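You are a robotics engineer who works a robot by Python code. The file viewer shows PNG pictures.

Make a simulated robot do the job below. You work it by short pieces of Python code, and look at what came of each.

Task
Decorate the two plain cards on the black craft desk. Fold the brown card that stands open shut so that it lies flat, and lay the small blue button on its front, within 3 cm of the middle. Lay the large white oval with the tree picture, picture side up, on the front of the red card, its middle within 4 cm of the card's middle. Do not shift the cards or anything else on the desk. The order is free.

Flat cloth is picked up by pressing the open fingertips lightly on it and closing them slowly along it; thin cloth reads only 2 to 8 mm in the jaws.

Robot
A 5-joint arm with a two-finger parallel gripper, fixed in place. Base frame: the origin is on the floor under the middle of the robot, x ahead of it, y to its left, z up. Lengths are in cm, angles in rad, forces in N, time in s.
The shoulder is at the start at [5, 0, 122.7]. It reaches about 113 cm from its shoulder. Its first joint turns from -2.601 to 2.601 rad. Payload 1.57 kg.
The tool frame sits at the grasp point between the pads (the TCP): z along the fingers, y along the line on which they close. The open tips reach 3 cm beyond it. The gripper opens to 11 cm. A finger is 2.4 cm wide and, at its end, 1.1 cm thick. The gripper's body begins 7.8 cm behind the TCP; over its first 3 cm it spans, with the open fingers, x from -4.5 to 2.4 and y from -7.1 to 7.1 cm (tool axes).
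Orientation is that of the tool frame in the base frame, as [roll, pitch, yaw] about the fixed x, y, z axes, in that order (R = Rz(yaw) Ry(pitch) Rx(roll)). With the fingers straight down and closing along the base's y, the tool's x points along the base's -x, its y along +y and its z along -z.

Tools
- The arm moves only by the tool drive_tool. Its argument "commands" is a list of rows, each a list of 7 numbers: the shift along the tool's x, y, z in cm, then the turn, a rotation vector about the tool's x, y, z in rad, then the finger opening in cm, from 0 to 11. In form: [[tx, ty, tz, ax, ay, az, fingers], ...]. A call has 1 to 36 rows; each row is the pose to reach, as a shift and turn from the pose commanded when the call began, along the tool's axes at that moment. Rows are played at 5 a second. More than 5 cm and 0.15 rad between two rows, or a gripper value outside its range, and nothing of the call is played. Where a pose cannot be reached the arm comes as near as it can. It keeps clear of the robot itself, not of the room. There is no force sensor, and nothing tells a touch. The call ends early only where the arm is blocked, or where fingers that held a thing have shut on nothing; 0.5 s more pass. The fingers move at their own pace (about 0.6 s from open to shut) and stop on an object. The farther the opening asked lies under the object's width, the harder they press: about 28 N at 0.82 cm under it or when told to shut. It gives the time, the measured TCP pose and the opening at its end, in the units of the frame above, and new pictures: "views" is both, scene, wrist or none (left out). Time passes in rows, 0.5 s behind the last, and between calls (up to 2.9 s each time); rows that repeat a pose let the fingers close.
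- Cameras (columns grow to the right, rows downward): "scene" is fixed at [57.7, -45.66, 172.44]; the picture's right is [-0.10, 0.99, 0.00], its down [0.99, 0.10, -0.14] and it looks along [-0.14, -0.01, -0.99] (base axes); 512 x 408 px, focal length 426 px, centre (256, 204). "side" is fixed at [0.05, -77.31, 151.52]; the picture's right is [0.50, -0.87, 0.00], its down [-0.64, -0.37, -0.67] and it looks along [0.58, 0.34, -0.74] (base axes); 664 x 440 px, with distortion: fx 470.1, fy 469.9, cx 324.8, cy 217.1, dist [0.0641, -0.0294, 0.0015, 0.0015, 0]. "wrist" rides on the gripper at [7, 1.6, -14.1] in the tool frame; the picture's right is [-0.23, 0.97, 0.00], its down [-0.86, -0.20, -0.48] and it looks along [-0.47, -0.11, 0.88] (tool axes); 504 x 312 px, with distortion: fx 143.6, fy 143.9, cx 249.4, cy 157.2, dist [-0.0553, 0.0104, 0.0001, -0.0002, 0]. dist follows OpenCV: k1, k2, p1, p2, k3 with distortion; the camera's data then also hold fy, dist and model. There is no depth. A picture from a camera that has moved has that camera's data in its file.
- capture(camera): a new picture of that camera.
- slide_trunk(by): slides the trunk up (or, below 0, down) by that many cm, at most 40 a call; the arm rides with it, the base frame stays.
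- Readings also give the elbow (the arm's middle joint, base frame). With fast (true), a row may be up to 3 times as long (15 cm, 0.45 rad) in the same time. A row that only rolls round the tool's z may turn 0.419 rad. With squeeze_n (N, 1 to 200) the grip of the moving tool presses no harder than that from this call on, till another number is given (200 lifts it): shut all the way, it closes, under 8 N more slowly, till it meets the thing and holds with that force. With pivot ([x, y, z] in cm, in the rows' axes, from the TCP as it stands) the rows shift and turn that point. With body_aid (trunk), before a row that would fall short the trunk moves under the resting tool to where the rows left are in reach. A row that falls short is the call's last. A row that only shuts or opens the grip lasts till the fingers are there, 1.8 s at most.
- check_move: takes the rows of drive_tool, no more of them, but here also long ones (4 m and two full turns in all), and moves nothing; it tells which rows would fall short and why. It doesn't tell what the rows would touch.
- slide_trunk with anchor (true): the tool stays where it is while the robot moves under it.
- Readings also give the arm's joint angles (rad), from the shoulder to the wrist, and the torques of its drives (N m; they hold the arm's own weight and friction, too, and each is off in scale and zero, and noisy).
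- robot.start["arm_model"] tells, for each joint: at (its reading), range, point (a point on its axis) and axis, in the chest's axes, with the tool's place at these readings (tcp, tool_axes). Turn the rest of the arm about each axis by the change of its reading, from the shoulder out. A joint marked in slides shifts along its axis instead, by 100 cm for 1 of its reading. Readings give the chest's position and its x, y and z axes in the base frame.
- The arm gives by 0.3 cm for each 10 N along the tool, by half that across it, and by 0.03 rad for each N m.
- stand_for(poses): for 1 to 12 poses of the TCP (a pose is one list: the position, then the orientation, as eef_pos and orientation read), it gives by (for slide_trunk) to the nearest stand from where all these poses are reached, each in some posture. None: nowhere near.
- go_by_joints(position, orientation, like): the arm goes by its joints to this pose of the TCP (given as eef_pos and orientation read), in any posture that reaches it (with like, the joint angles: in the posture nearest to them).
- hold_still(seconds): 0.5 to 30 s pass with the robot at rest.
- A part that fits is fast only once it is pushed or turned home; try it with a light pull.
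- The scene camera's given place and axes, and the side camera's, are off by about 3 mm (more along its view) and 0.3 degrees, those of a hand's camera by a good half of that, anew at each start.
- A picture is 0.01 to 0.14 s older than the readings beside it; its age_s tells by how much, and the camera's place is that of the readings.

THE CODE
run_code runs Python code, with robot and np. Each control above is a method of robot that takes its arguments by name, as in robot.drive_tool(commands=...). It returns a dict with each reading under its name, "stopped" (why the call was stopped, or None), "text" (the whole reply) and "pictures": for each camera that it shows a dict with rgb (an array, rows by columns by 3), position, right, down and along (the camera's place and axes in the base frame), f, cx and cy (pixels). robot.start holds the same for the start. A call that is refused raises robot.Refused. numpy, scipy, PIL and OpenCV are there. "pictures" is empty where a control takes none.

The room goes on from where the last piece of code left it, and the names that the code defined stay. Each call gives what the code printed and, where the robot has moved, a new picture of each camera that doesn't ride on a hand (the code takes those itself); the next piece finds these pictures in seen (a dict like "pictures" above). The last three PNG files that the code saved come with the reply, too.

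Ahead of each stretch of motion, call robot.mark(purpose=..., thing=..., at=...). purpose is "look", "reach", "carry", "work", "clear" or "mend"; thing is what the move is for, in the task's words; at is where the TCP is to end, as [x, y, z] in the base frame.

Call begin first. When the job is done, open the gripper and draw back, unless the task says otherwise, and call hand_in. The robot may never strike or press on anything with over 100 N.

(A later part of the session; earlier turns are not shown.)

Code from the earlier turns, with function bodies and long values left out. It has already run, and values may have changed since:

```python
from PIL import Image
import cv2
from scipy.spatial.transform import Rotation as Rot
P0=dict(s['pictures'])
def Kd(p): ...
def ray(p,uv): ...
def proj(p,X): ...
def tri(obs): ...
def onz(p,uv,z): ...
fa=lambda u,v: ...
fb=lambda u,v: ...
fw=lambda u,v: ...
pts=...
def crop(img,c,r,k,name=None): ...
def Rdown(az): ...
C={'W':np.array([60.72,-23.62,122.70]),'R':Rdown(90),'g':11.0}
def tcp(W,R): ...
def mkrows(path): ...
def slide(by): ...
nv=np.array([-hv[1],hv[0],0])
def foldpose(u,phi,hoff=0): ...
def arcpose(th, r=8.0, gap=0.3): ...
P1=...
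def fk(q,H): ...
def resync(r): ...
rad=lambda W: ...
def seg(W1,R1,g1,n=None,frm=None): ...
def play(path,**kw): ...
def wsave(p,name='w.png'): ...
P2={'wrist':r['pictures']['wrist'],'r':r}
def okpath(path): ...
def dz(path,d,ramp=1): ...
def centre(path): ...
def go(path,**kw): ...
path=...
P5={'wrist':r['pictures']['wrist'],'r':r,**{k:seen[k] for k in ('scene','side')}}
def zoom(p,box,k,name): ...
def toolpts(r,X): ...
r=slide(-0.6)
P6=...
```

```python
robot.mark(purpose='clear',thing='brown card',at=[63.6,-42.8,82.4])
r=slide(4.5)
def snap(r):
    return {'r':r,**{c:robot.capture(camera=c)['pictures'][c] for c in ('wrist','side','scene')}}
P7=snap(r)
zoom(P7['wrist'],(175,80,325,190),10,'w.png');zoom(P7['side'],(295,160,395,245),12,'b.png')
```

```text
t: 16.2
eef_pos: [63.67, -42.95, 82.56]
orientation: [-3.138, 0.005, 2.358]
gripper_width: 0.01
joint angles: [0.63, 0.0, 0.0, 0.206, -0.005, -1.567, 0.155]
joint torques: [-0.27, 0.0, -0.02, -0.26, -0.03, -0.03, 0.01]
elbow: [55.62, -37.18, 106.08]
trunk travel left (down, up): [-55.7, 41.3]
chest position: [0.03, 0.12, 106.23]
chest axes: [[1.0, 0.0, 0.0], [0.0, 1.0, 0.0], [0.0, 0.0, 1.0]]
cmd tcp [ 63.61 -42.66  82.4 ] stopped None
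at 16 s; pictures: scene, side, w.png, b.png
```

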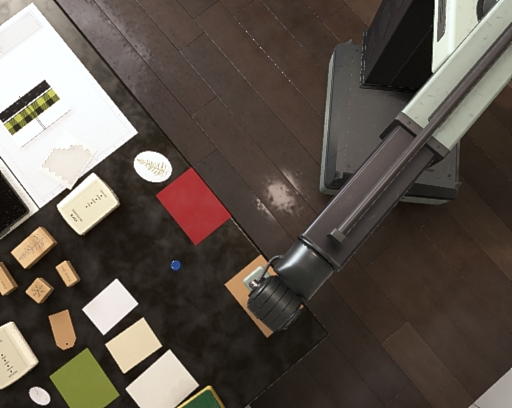

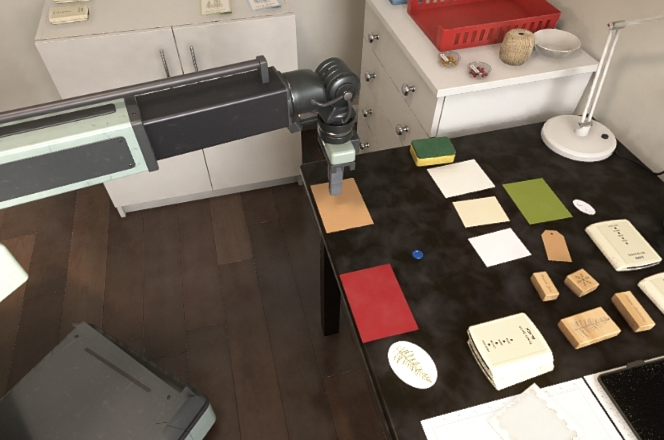

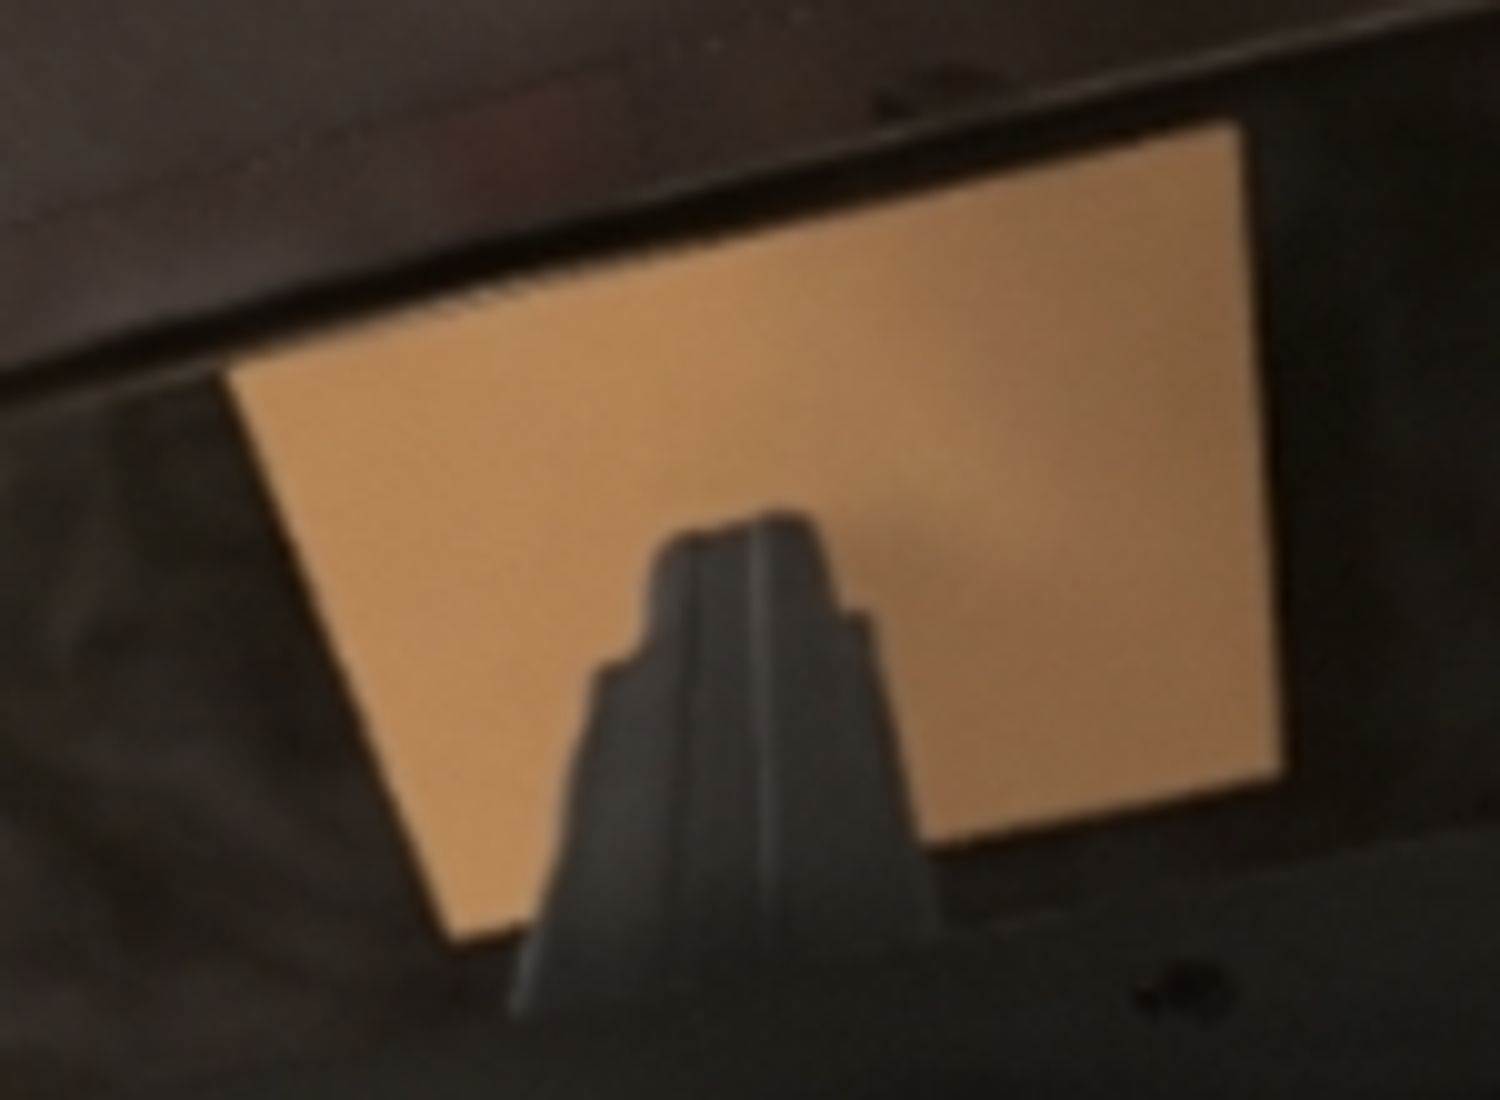

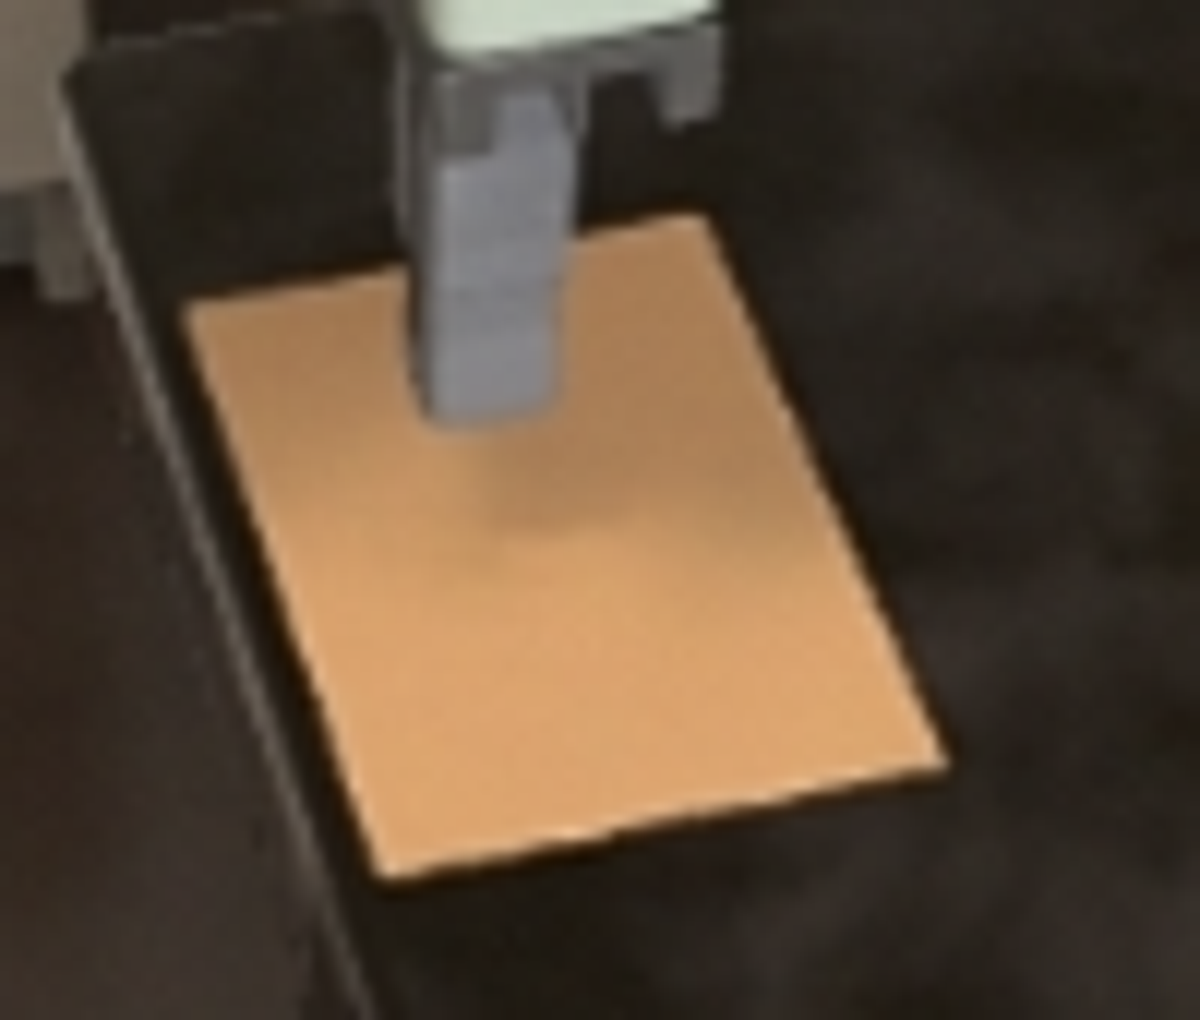

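```python
fz=lambda box,k:(lambda u,v:(box[0]+(u+.5)/k-.5,box[1]+(v+.5)/k-.5))
f=fz((175,80),10)
BC=np.array([onz(P7['wrist'],f(*q),75.05) for q in ((220,372),(1240,120),(1284,772),(449,946))]);print(BC,BC.mean(0))
print([onz(P0['scene'],fa(*pts[k][0]),75.05) for k in ('br1','br2','brh2','brh1')])
print('button',onz(P0['scene'],fa(329,676),75.3),onz(P0['side'],fb(638,623),75.2),onz(P1['wrist'],fw(666,380),75.2),onz(P2['wrist'],fw(835,302),75.2))
resync(r)
BT=np.array([59.8,-64.05,0])
robot.mark(purpose='reach',thing='blue button',at=[59.8,-64.05,78.0])
r=go(seg(BT,Rdown(45),5.0));P8=snap(r)
zoom(P8['wrist'],(175,80,325,190),10,'w.png');zoom(P8['side'],(370,190,470,275),12,'b.png')
```

```text
[[ 55.67 -45.09  75.05]
 [ 66.38 -34.3   75.05]
 [ 73.88 -41.79  75.05]
 [ 63.28 -52.73  75.05]] [ 64.8  -43.48  75.05]
[array([ 55.42, -45.02,  75.05]), array([ 65.94, -34.33,  75.05]), array([ 73.51, -41.9 ,  75.05]), array([ 62.9 , -52.41,  75.05])]
button [ 59.6  -63.75  75.3 ] [ 60.33 -64.13  75.2 ] [ 59.71 -64.23  75.2 ] [ 59.68 -64.16  75.2 ]
windows [-0.2 -0.1 -0.   0.1  0.2] [-0.1 -0.   0.1  0.2]
t: 18.9
eef_pos: [59.81, -63.94, 82.47]
orientation: [-3.14, 0.0, 2.357]
gripper_width: 5.01
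joint angles: [0.862, 0.0, 0.0, 0.323, -0.002, -1.571, -0.079]
joint torques: [0.21, -0.02, -0.03, -0.23, -0.08, 0.06, 0.0]
elbow: [53.43, -56.52, 106.28]
joints allow a turn about the tool's z of: [2.967, -2.793]
trunk travel left (down, up): [-55.7, 41.3]
chest position: [0.05, -0.0, 106.25]
chest axes: [[1.0, 0.0, -0.0001], [0.0, 1.0, 0.0001], [0.0001, -0.0001, 1.0]]
cmd tcp [ 59.8  -64.05  82.45] [3.142, 0.0, 2.356] stopped None
at 19 s; pictures: scene, side, w.png, b.png
```

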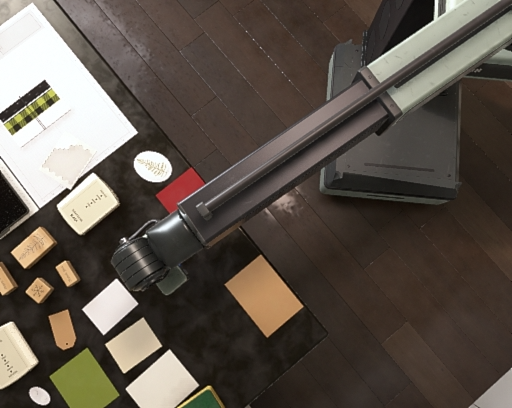

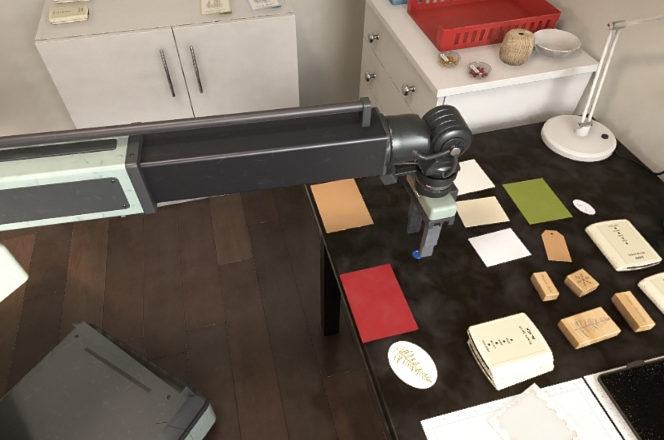

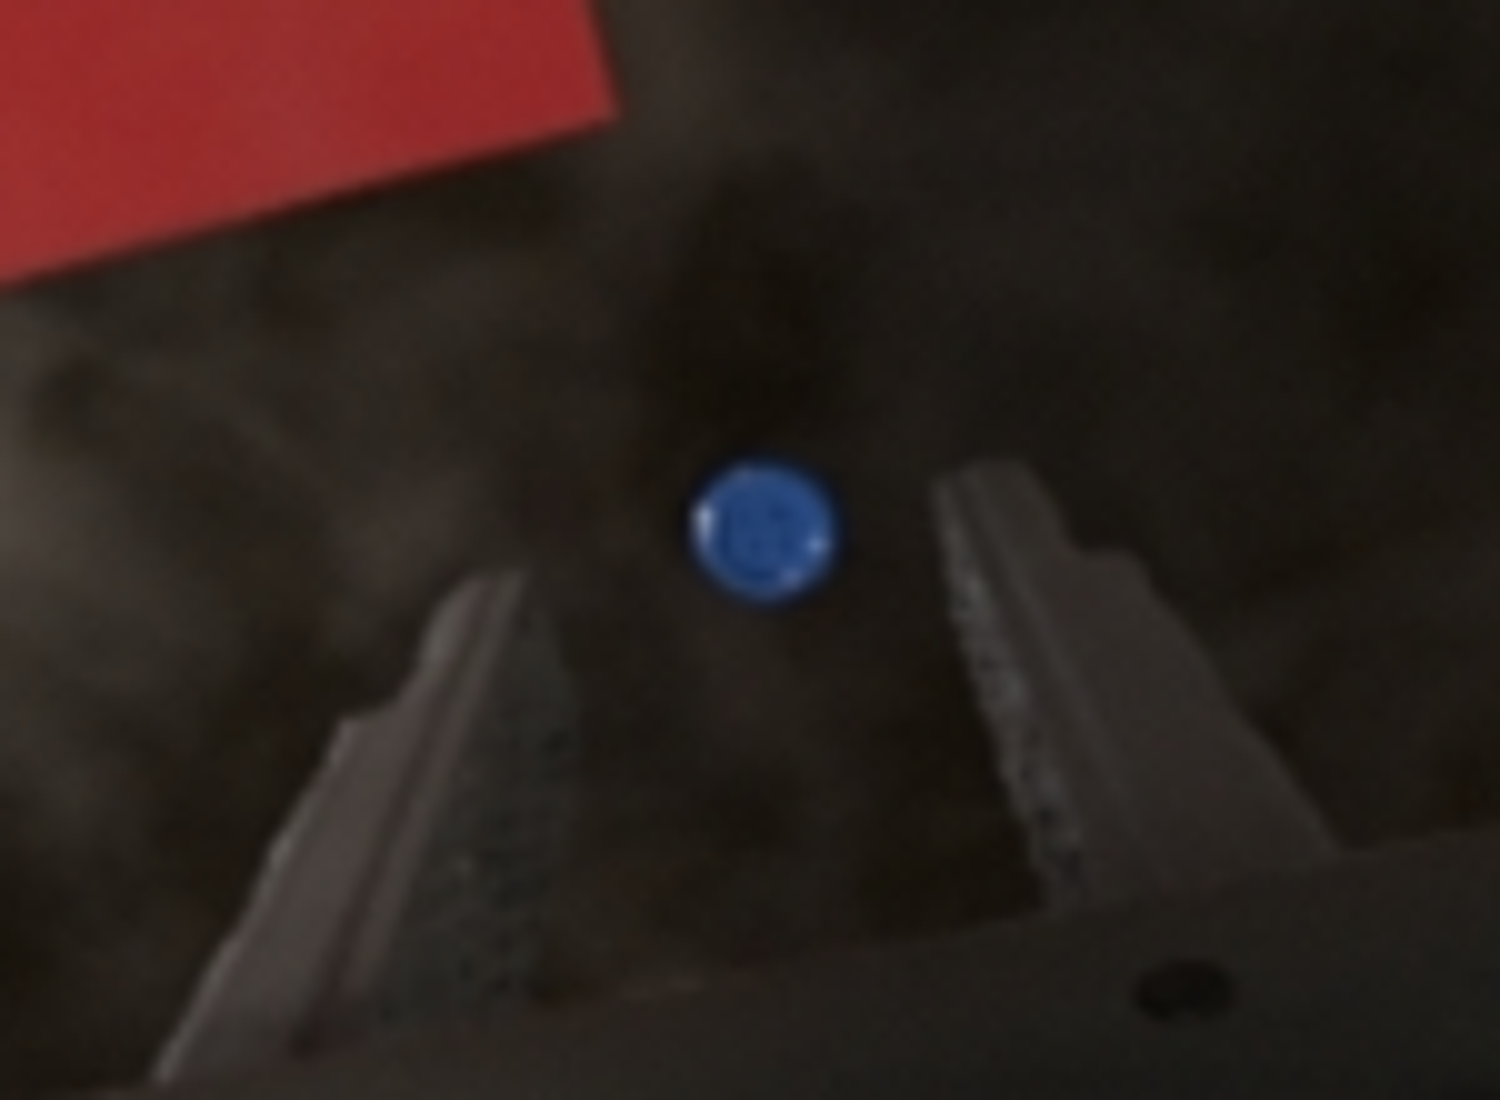

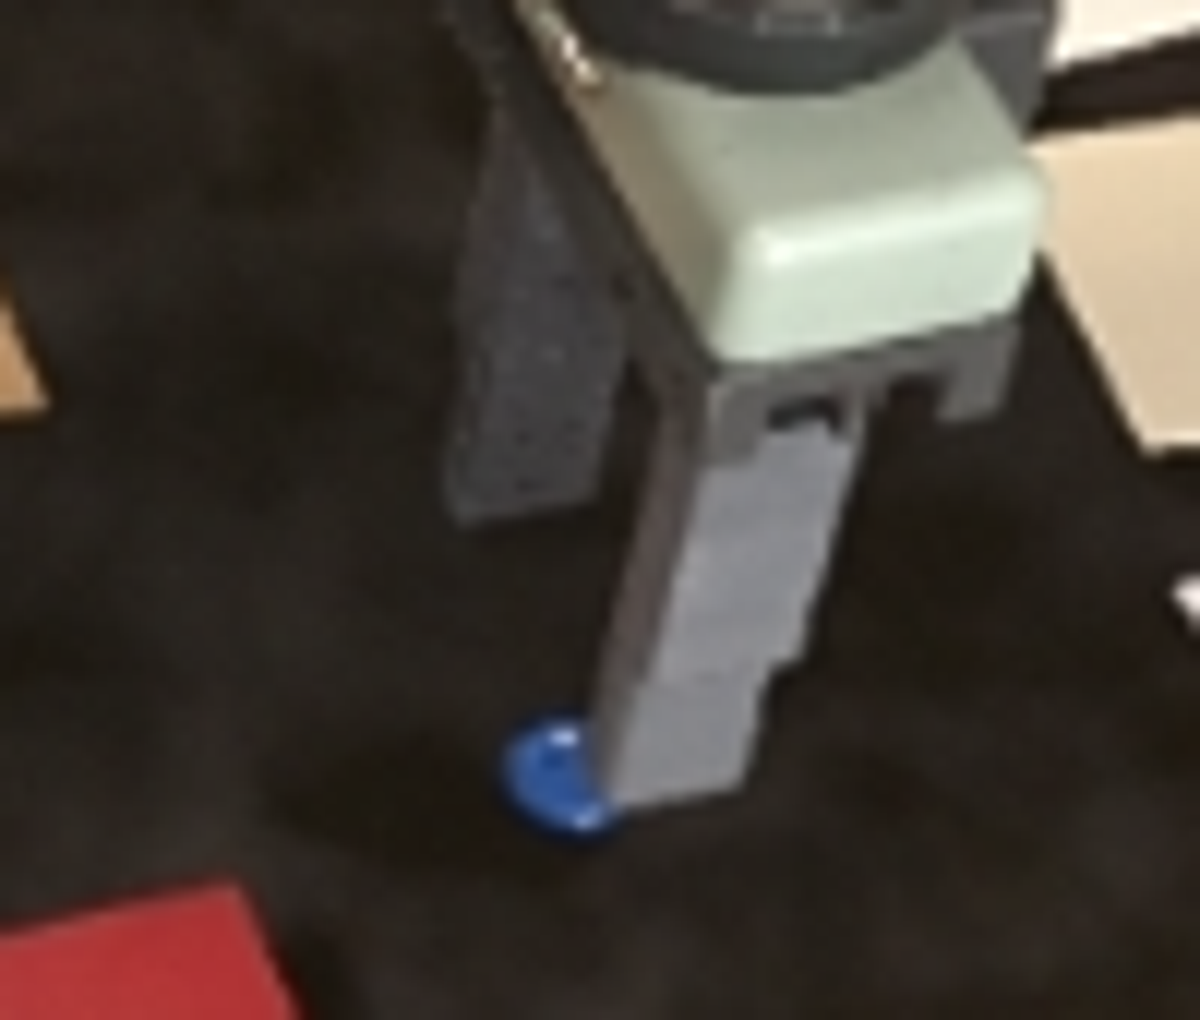

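```python
for off in ((0,0),(10,29)):
    X=onz(P8['wrist'],f(765+off[0],531+off[1]),75.25);print(X,C['R'].T@(X-np.array(r['eef_pos'])))
print('diam',np.linalg.norm(onz(P8['wrist'],f(690,531),75.2)-onz(P8['wrist'],f(840,531),75.2)))
e=C['R'].T@(X-np.array(r['eef_pos']))
if abs(e[0])<0.45 and abs(e[1])<0.5:
    r=slide(-4.4);P9=snap(r)
    zoom(P9['wrist'],(175,80,325,190),10,'w.png');zoom(P9['side'],(370,190,470,275),12,'b.png')
```

```text
[ 59.94 -64.1   75.25] [-0.21 -0.02  7.22]
[ 60.33 -64.42  75.25] [-0.71  0.03  7.22]
diam 2.334833333075332
at 19 s; pictures: none, as the robot has not moved
```

```python
g=fz((370,190),12)
pp=proj(P8['side'],toolpts(r,[[0,2.5,3],[0,-3.6,3]]));ob=np.array([g(528,511),g(678,796)]);print(pp-ob)
X=onz(P8['side'],np.array(fb(638,623))+(pp-ob).mean(0),75.2);print(X,C['R'].T@(X-np.array(r['eef_pos'])))
X=onz(P8['side'],np.array(fb(638,623))+(pp-ob)[0],75.2);print(X,C['R'].T@(X-np.array(r['eef_pos'])))
print((proj(P8['wrist'],toolpts(r,[[1.2,-2.5,3],[-1.2,-2.5,3],[1.2,2.5,3]]))+.5-[175,80])*10)
```

```text
[[-0.01  0.8 ]
 [-0.26  0.6 ]]
[ 60.15 -64.18  75.2 ] [-0.41  0.07  7.27]
[ 60.14 -64.21  75.2 ] [-0.42  0.04  7.27]
[[552.72 580.21]
 [604.39 744.34]
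 [942.33 493.26]]
at 19 s; pictures: none, as the robot has not moved
```

```python
r=slide(-4.4);P9=snap(r)
zoom(P9['wrist'],(175,80,325,190),10,'w.png');zoom(P9['side'],(370,190,470,275),12,'b.png')
```

```text
t: 20.2
eef_pos: [59.9, -63.98, 78.0]
orientation: [-3.14, 0.002, 2.357]
gripper_width: 5.01
joint angles: [0.862, 0.0, 0.0, 0.321, -0.002, -1.569, -0.079]
joint torques: [-0.31, -0.02, -0.04, -0.17, -0.05, -0.01, 0.0]
elbow: [53.05, -56.29, 101.88]
trunk travel left (down, up): [-51.3, 45.7]
chest position: [0.04, 0.02, 101.86]
chest axes: [[1.0, 0.0, 0.0], [0.0, 1.0, 0.0], [0.0, 0.0, 1.0]]
stopped: the arm was blocked; the commanded pose is now the measured one
cmd tcp [ 59.8  -64.05  78.  ] stopped the arm was blocked; the commanded pose is now the measured one
at 20 s; pictures: scene, side, w.png, b.png
```

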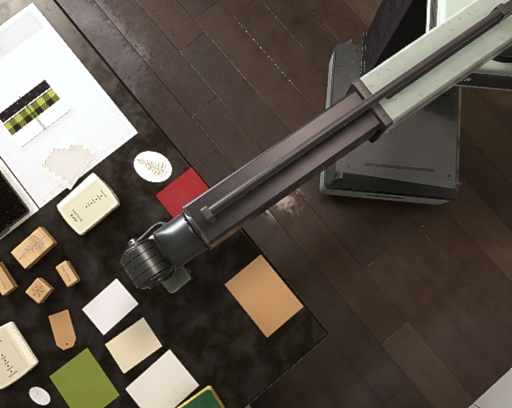

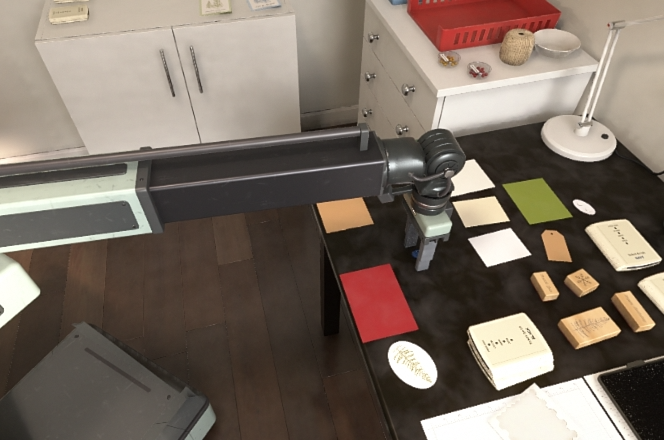

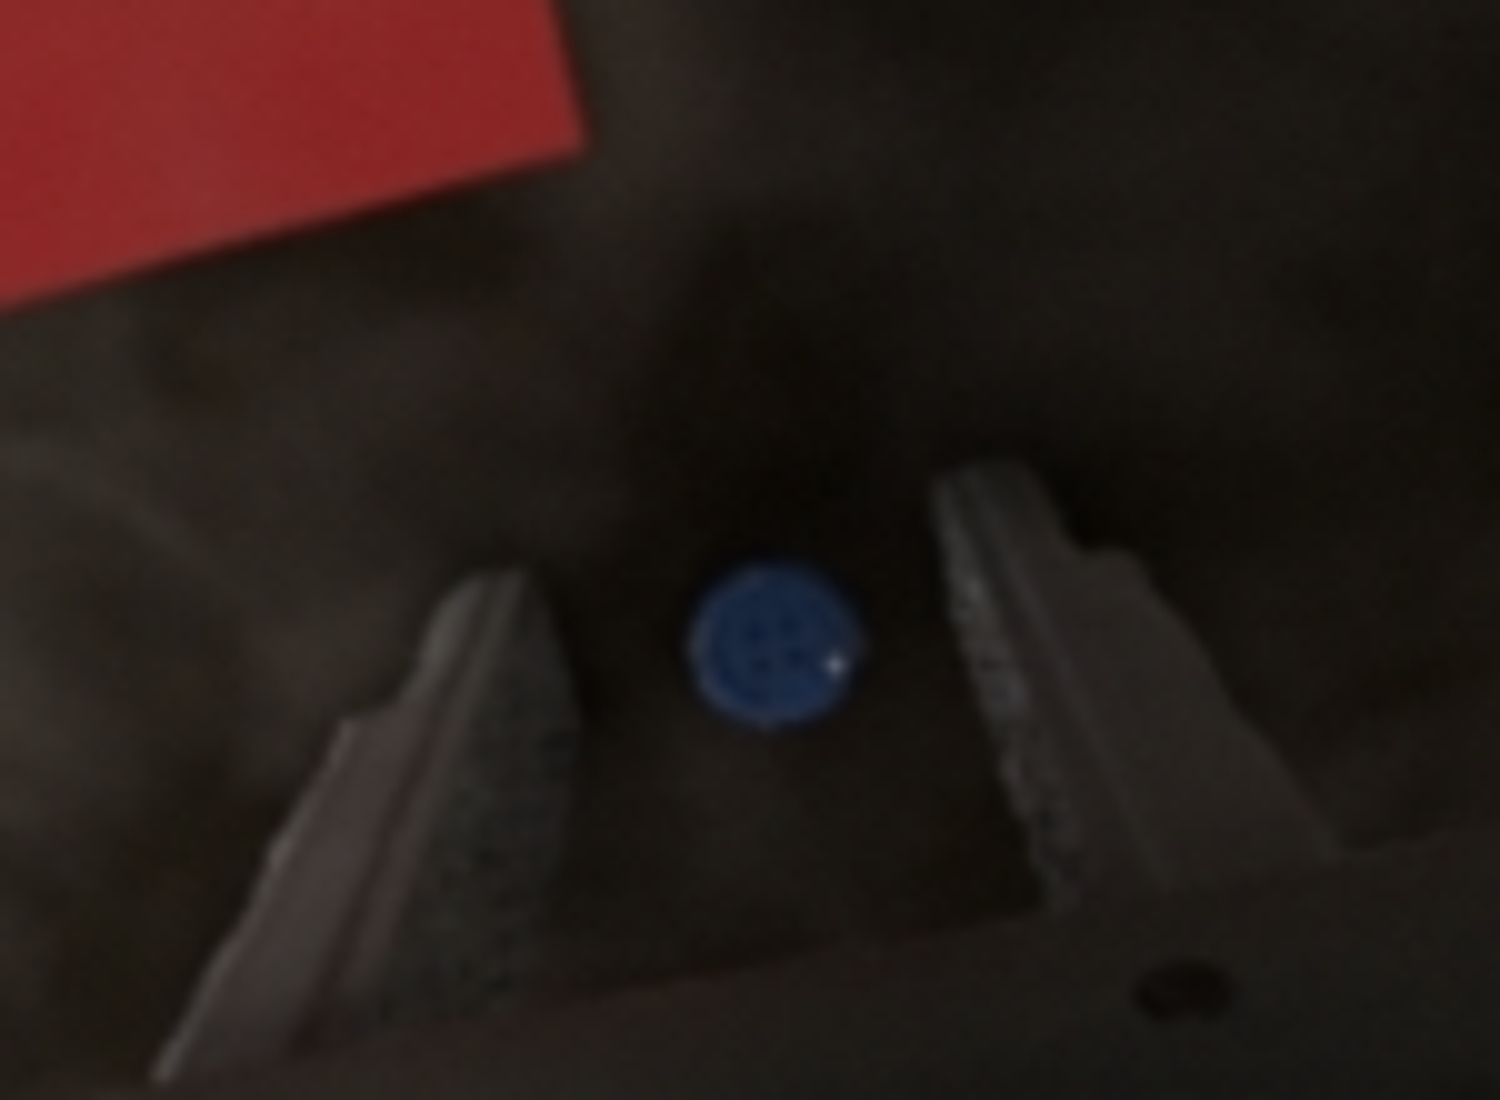

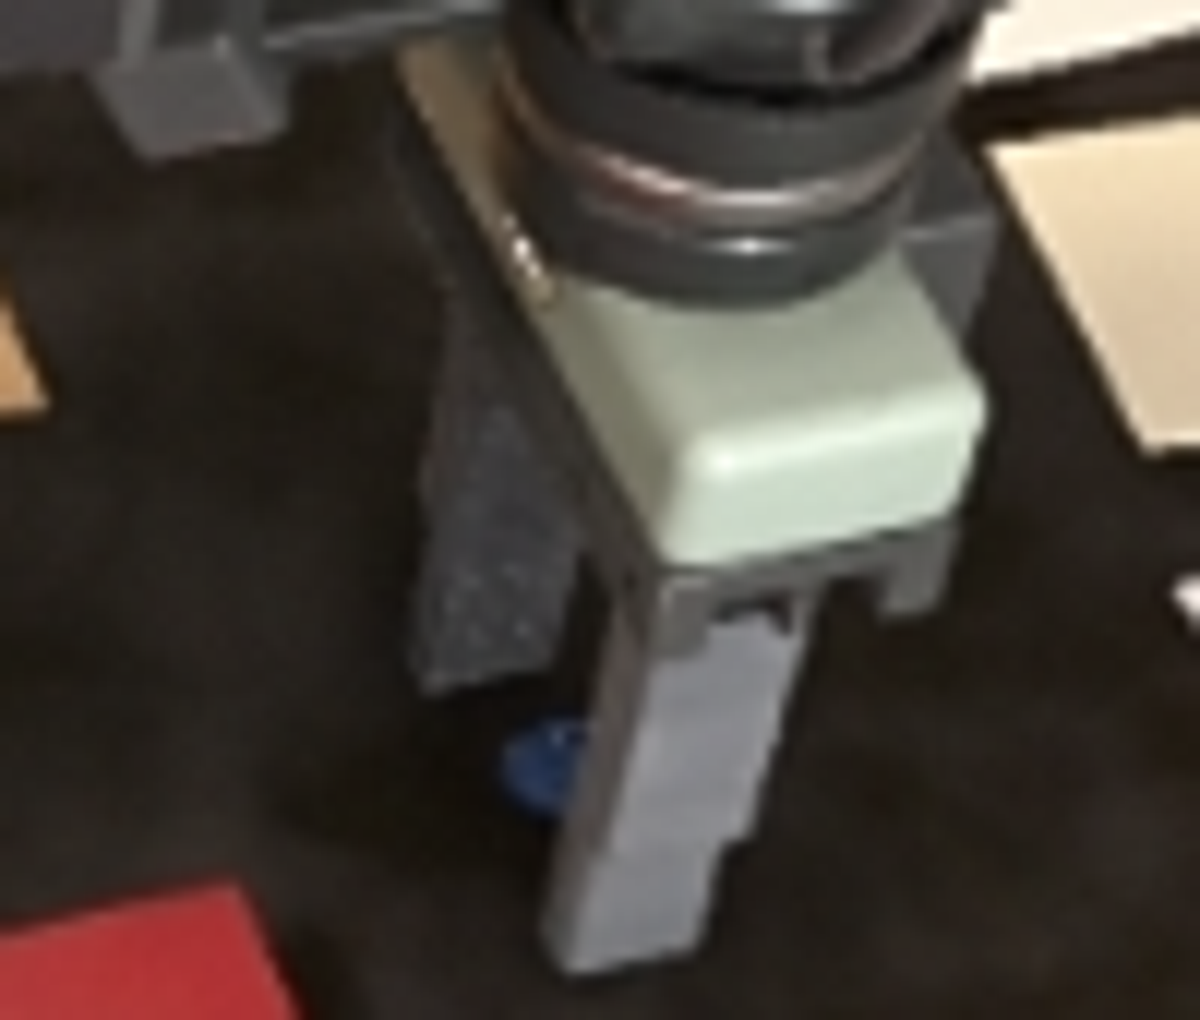

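```python
resync(r)
def grip(gs,**kw): return play([(C['W'],C['R'],g_) for g_ in gs],**kw)
r=grip([3.0,0.0],squeeze_n=7);P10=snap(r)
zoom(P10['wrist'],(175,80,325,190),10,'w.png')
```

```text
t: 22.8
eef_pos: [59.9, -63.97, 78.0]
orientation: [-3.14, 0.002, 2.357]
gripper_width: 2.07
joint angles: [0.862, 0.0, 0.0, 0.321, -0.002, -1.569, -0.079]
joint torques: [0.06, 0.0, -0.02, 0.02, -0.01, -0.04, 0.0]
elbow: [53.16, -56.56, 102.11]
joints allow a turn about the tool's z of: [2.967, -2.793]
trunk travel left (down, up): [-51.3, 45.7]
chest position: [0.04, 0.02, 101.86]
chest axes: [[1.0, 0.0, 0.0], [0.0, 1.0, 0.0], [0.0, 0.0, 1.0]]
cmd tcp [ 59.82 -63.95  78.  ] [-3.14, 0.002, 2.358] stopped None
at 23 s; pictures: scene, side, w.png
```

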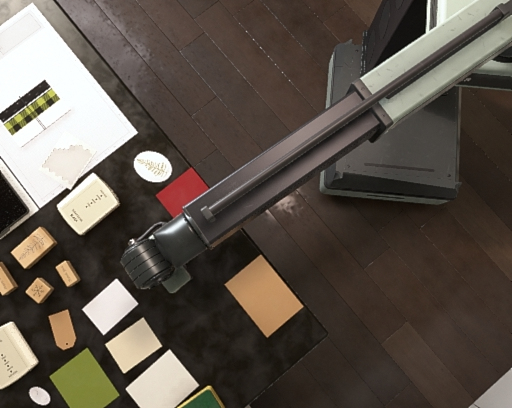

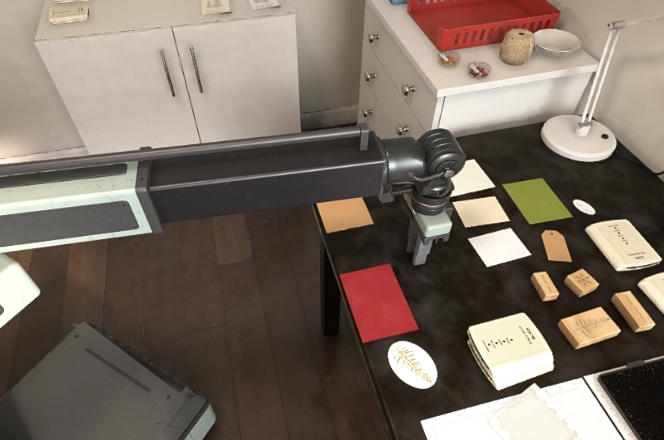

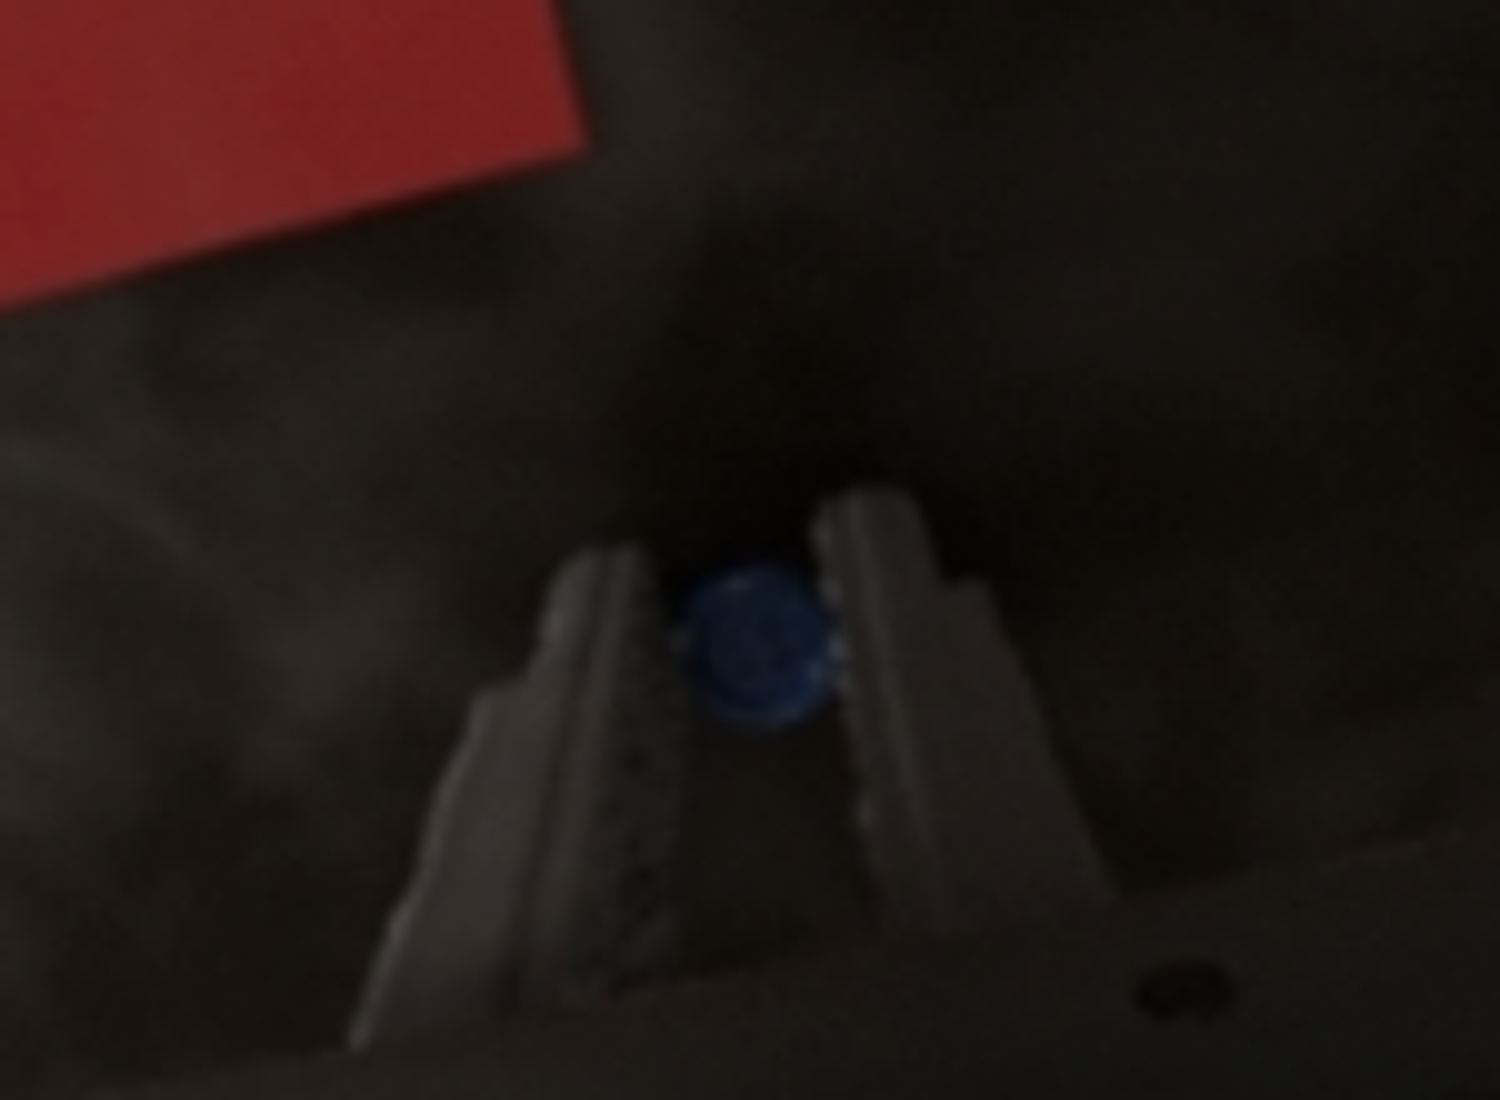

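```python
BM=np.array([64.85,-43.55,0])+nv*0.3
robot.mark(purpose='carry',thing='blue button',at=[float(BM[0]),float(BM[1]),78.3])
r=slide(3.5)
if r['gripper_width']>1.8:
    r=go(seg(BM,Rdown(45),0.0))
P11=snap(r);zoom(P11['wrist'],(175,80,325,190),10,'w.png')
```

```text
t: 23.9
eef_pos: [59.85, -63.98, 81.48]
orientation: [-3.14, 0.0, 2.357]
gripper_width: 2.07
joint angles: [0.862, 0.0, 0.0, 0.321, -0.002, -1.569, -0.079]
joint torques: [0.07, 0.0, -0.03, 0.16, -0.01, -0.04, 0.0]
elbow: [53.37, -56.33, 105.1]
trunk travel left (down, up): [-54.8, 42.2]
chest position: [-0.03, -0.05, 105.31]
chest axes: [[1.0, 0.0, -0.0001], [0.0, 1.0, 0.0], [0.0001, 0.0, 1.0]]
cmd tcp [ 59.82 -63.95  81.5 ] stopped None
windows [-0.2 -0.1 -0.   0.1  0.2] [-0.2 -0.1 -0.   0.1  0.2]
t: 26.8
eef_pos: [64.58, -43.54, 81.57]
orientation: [-3.141, -0.003, 2.357]
gripper_width: 2.07
joint angles: [0.632, 0.0, 0.0, 0.218, 0.0, -1.574, 0.154]
joint torques: [0.41, -0.03, -0.02, -0.18, 0.06, -0.06, -0.05]
elbow: [56.55, -37.71, 105.1]
joints allow a turn about the tool's z of: [2.793, -3.142]
trunk travel left (down, up): [-54.8, 42.2]
chest position: [-0.04, -0.05, 105.3]
chest axes: [[1.0, 0.0, 0.0], [0.0, 1.0, 0.0], [0.0, 0.0, 1.0]]
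cmd tcp [ 64.64 -43.34  81.5 ] [3.142, 0.0, 2.356] stopped None
at 27 s; pictures: scene, side, w.png
```

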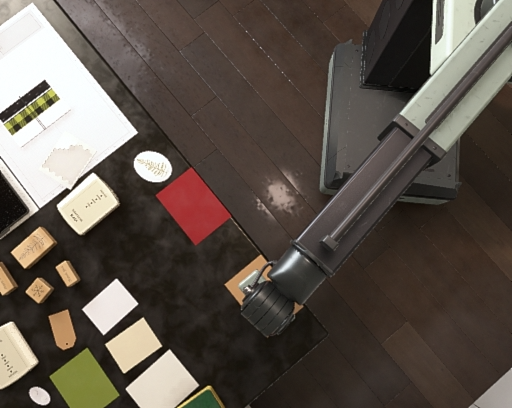

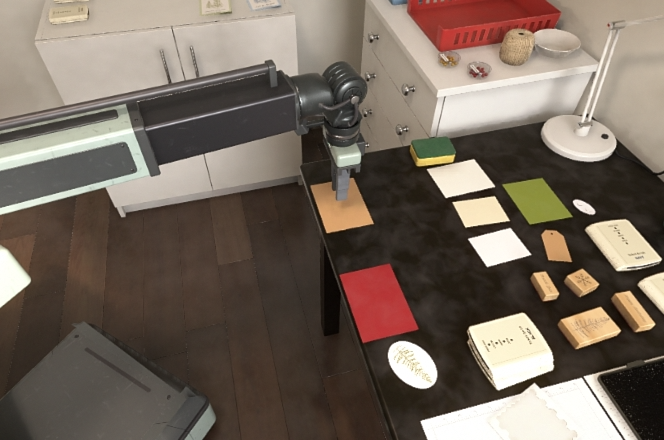

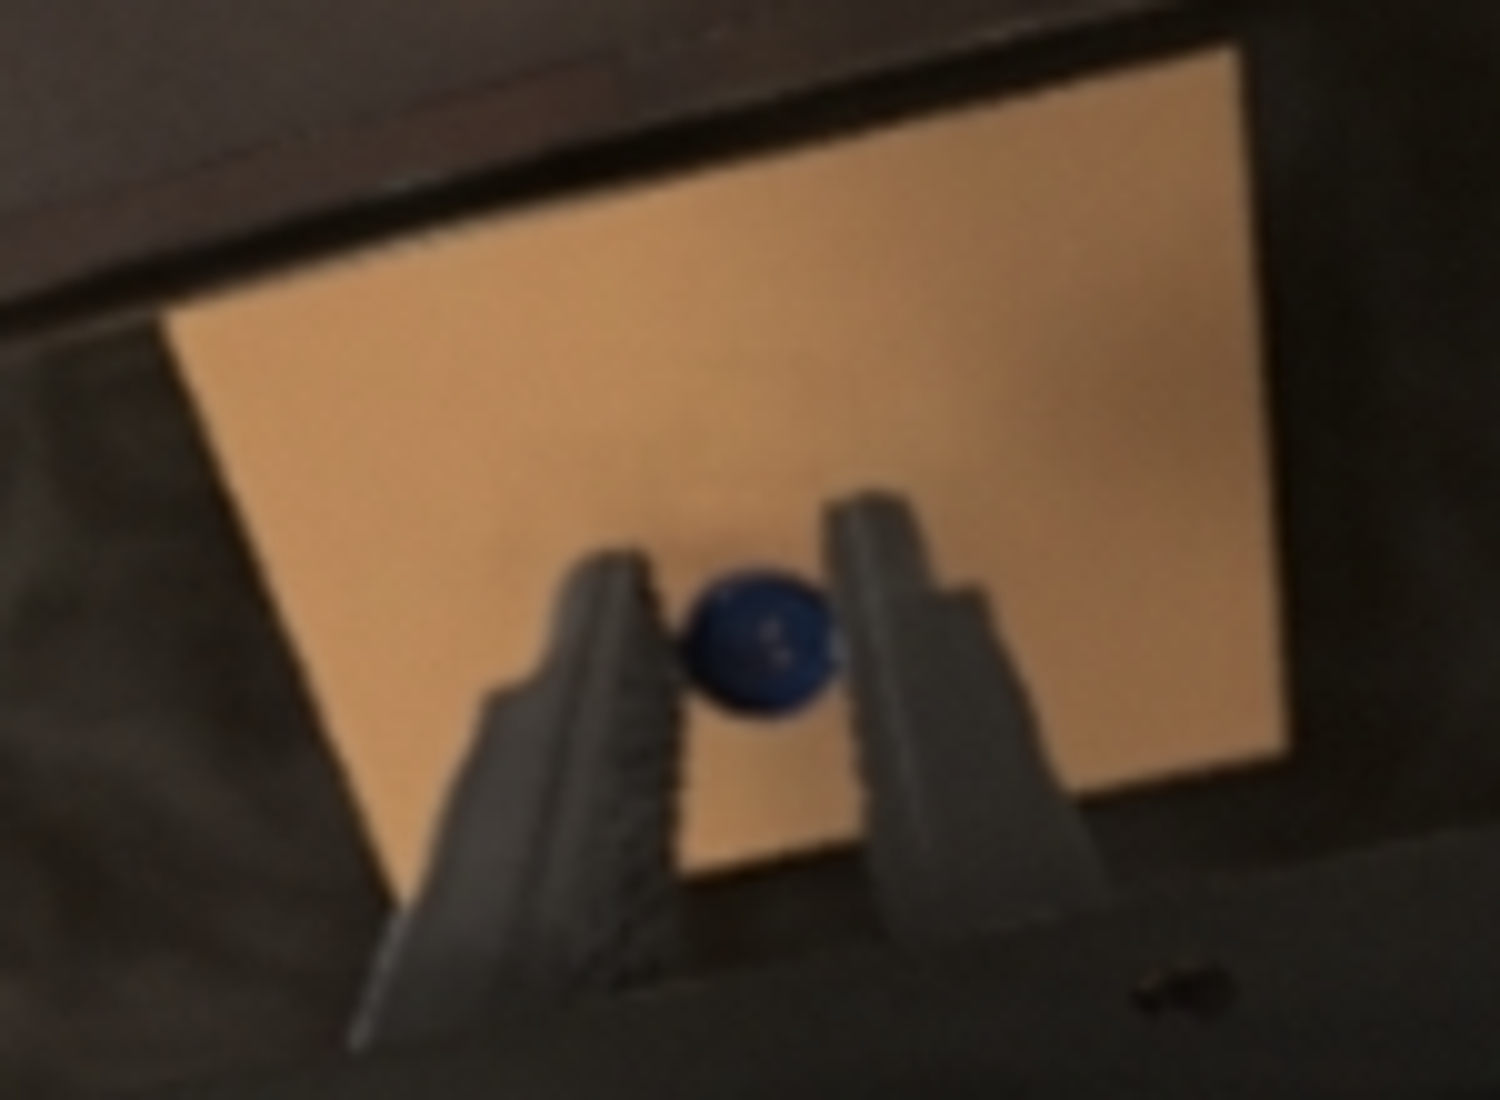

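```python
r=slide(-3.2)
robot.mark(purpose='clear',thing='blue button',at=[float(BM[0]),float(BM[1]),82.5])
r=grip([3.6])
r=slide(4.2)
P12=snap(r);zoom(P12['wrist'],(175,80,325,190),10,'w.png')
from scipy.ndimage import map_coordinates
def ell(p,c,z,rmin=2.8,rmax=5.3):
    G=p['rgb'].astype(float).min(2);out=[]
    rr=np.arange(rmin,rmax,0.02)
    for t in np.linspace(0,2*np.pi,90,endpoint=False):
        X=np.stack([c[0]+rr*np.cos(t),c[1]+rr*np.sin(t),rr*0+z],1);uv=proj(p,X)
        v=map_coordinates(G,[uv[:,1],uv[:,0]],order=1);th=(v.max()+v.min())/2
        i=np.where(v>th)[0].max()
        if i<len(rr)-3: out.append(X[i,:2])
    (cx,cy),(d1,d2),an=cv2.fitEllipse(np.array(out,np.float32));return np.array([cx,cy,d1,d2,an,len(out)])
print(ell(P0['scene'],(37.5,-72),75.1),ell(P0['side'],(38,-72.2),75.1))
for c,ff,i in (('scene',fa,0),('side',fb,1)): print(c,np.mean([onz(P0[c],ff(*pts[k][i]),75.1) for k in ('red1','red2','red3','red4')],0))
```

```text
t: 27.8
eef_pos: [64.63, -43.52, 78.15]
orientation: [-3.141, -0.003, 2.357]
gripper_width: 2.07
joint angles: [0.632, 0.0, 0.0, 0.218, 0.002, -1.574, 0.154]
joint torques: [0.1, -0.03, -0.02, -0.22, 0.0, -0.04, 0.0]
elbow: [56.48, -37.81, 102.1]
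trunk travel left (down, up): [-51.6, 45.4]
chest position: [-0.04, -0.07, 102.1]
chest axes: [[1.0, 0.0, 0.0], [0.0, 1.0, 0.0], [0.0, 0.0, 1.0]]
cmd tcp [ 64.64 -43.34  78.3 ] stopped None
t: 28.6
eef_pos: [64.64, -43.53, 78.19]
orientation: [-3.141, -0.003, 2.357]
gripper_width: 3.62
joint angles: [0.632, 0.0, 0.0, 0.218, 0.0, -1.574, 0.154]
joint torques: [0.0, -0.01, -0.03, 0.1, 0.0, -0.04, 0.0]
elbow: [56.48, -37.81, 102.1]
joints allow a turn about the tool's z of: [2.793, -3.142]
trunk travel left (down, up): [-51.6, 45.4]
chest position: [-0.03, -0.07, 102.13]
chest axes: [[1.0, 0.0, -0.0001], [0.0, 1.0, 0.0], [0.0001, 0.0, 1.0]]
cmd tcp [ 64.64 -43.34  78.3 ] [3.142, 0.0, 2.356] stopped None
t: 29.5
eef_pos: [64.57, -43.48, 82.61]
orientation: [-3.141, -0.003, 2.357]
gripper_width: 3.62
joint angles: [0.632, 0.0, 0.0, 0.218, 0.0, -1.574, 0.154]
joint torques: [-0.02, -0.01, -0.03, 0.35, 0.01, 0.0, 0.0]
elbow: [56.52, -37.81, 106.38]
trunk travel left (down, up): [-55.8, 41.2]
chest position: [0.03, 0.04, 106.38]
chest axes: [[1.0, 0.0, 0.0], [0.0, 1.0, 0.0], [0.0, 0.0, 1.0]]
cmd tcp [ 64.64 -43.34  82.5 ] stopped None
[ 37.49 -72.04   6.97   9.34 160.56  90.  ] [ 38.2  -72.25   6.88   9.27 159.95  90.  ]
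scene [ 45.74 -61.44  75.1 ]
side [ 46.47 -61.77  75.1 ]
at 30 s; pictures: scene, side, w.png
```

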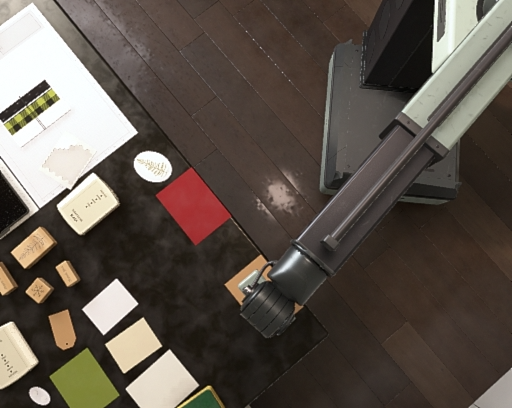

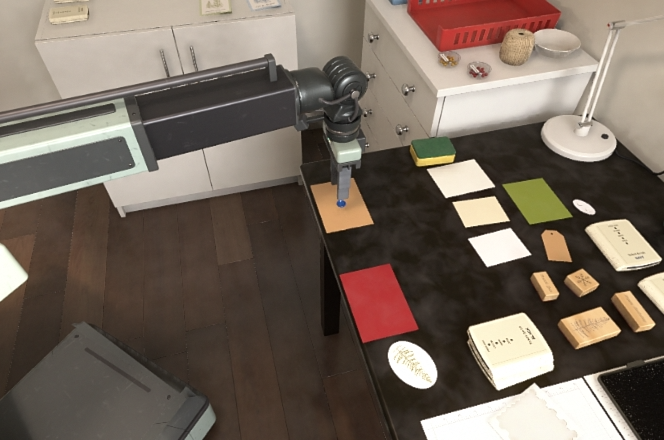

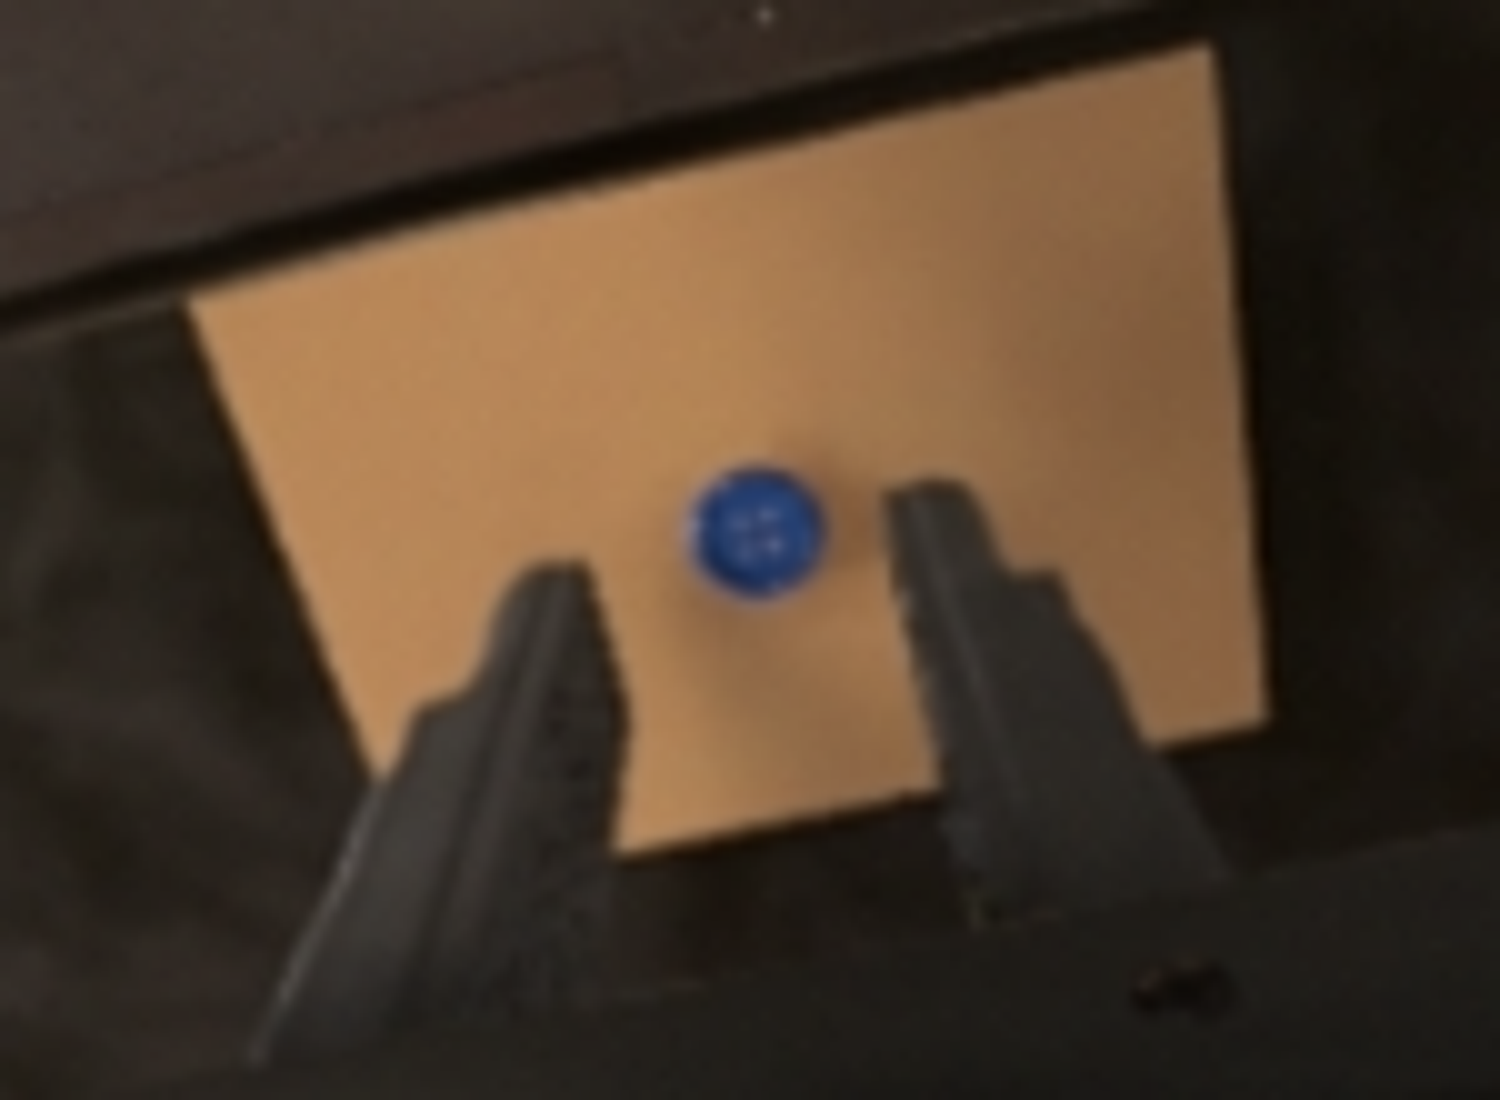

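```python
resync(r)
OV=np.array([37.98,-72.38,0])
robot.mark(purpose='reach',thing='large white oval',at=[37.98,-72.38,78.0])
path=seg(OV,Rdown(-19.8),8.8);print(len(path))
r=go(path);P13=snap(r)
zoom(P13['wrist'],(175,80,325,190),10,'w.png');zoom(P13['side'],(365,310,465,395),12,'b.png')
```

```text
22
windows [-0.2 -0.1 -0.   0.1  0.2] [-0.2 -0.1 -0. ]
t: 34.0
eef_pos: [38.64, -71.65, 82.47]
orientation: [3.136, -0.004, 1.254]
gripper_width: 8.83
joint angles: [1.134, 0.0, 0.0, 0.271, 0.005, -1.569, 0.752]
joint torques: [0.02, 0.0, -0.01, 0.46, -0.07, 0.06, -0.05]
elbow: [34.09, -62.86, 106.3]
out of reach, approached as far as the arm can: row 21 (row 21: the arm can't take that pose from this posture; short by 0.8 cm and 0.017 rad)
joints allow a turn about the tool's z of: [2.094, -3.665]
trunk travel left (down, up): [-55.8, 41.2]
chest position: [0.0, 0.0, 106.26]
chest axes: [[1.0, 0.0, 0.0], [0.0, 1.0, 0.0001], [0.0, -0.0001, 1.0]]
cmd tcp [ 37.98 -72.38  82.4 ] [-3.142, 0.0, 1.225] stopped None
RESYNC
at 34 s; pictures: scene, side, w.png, b.png
```

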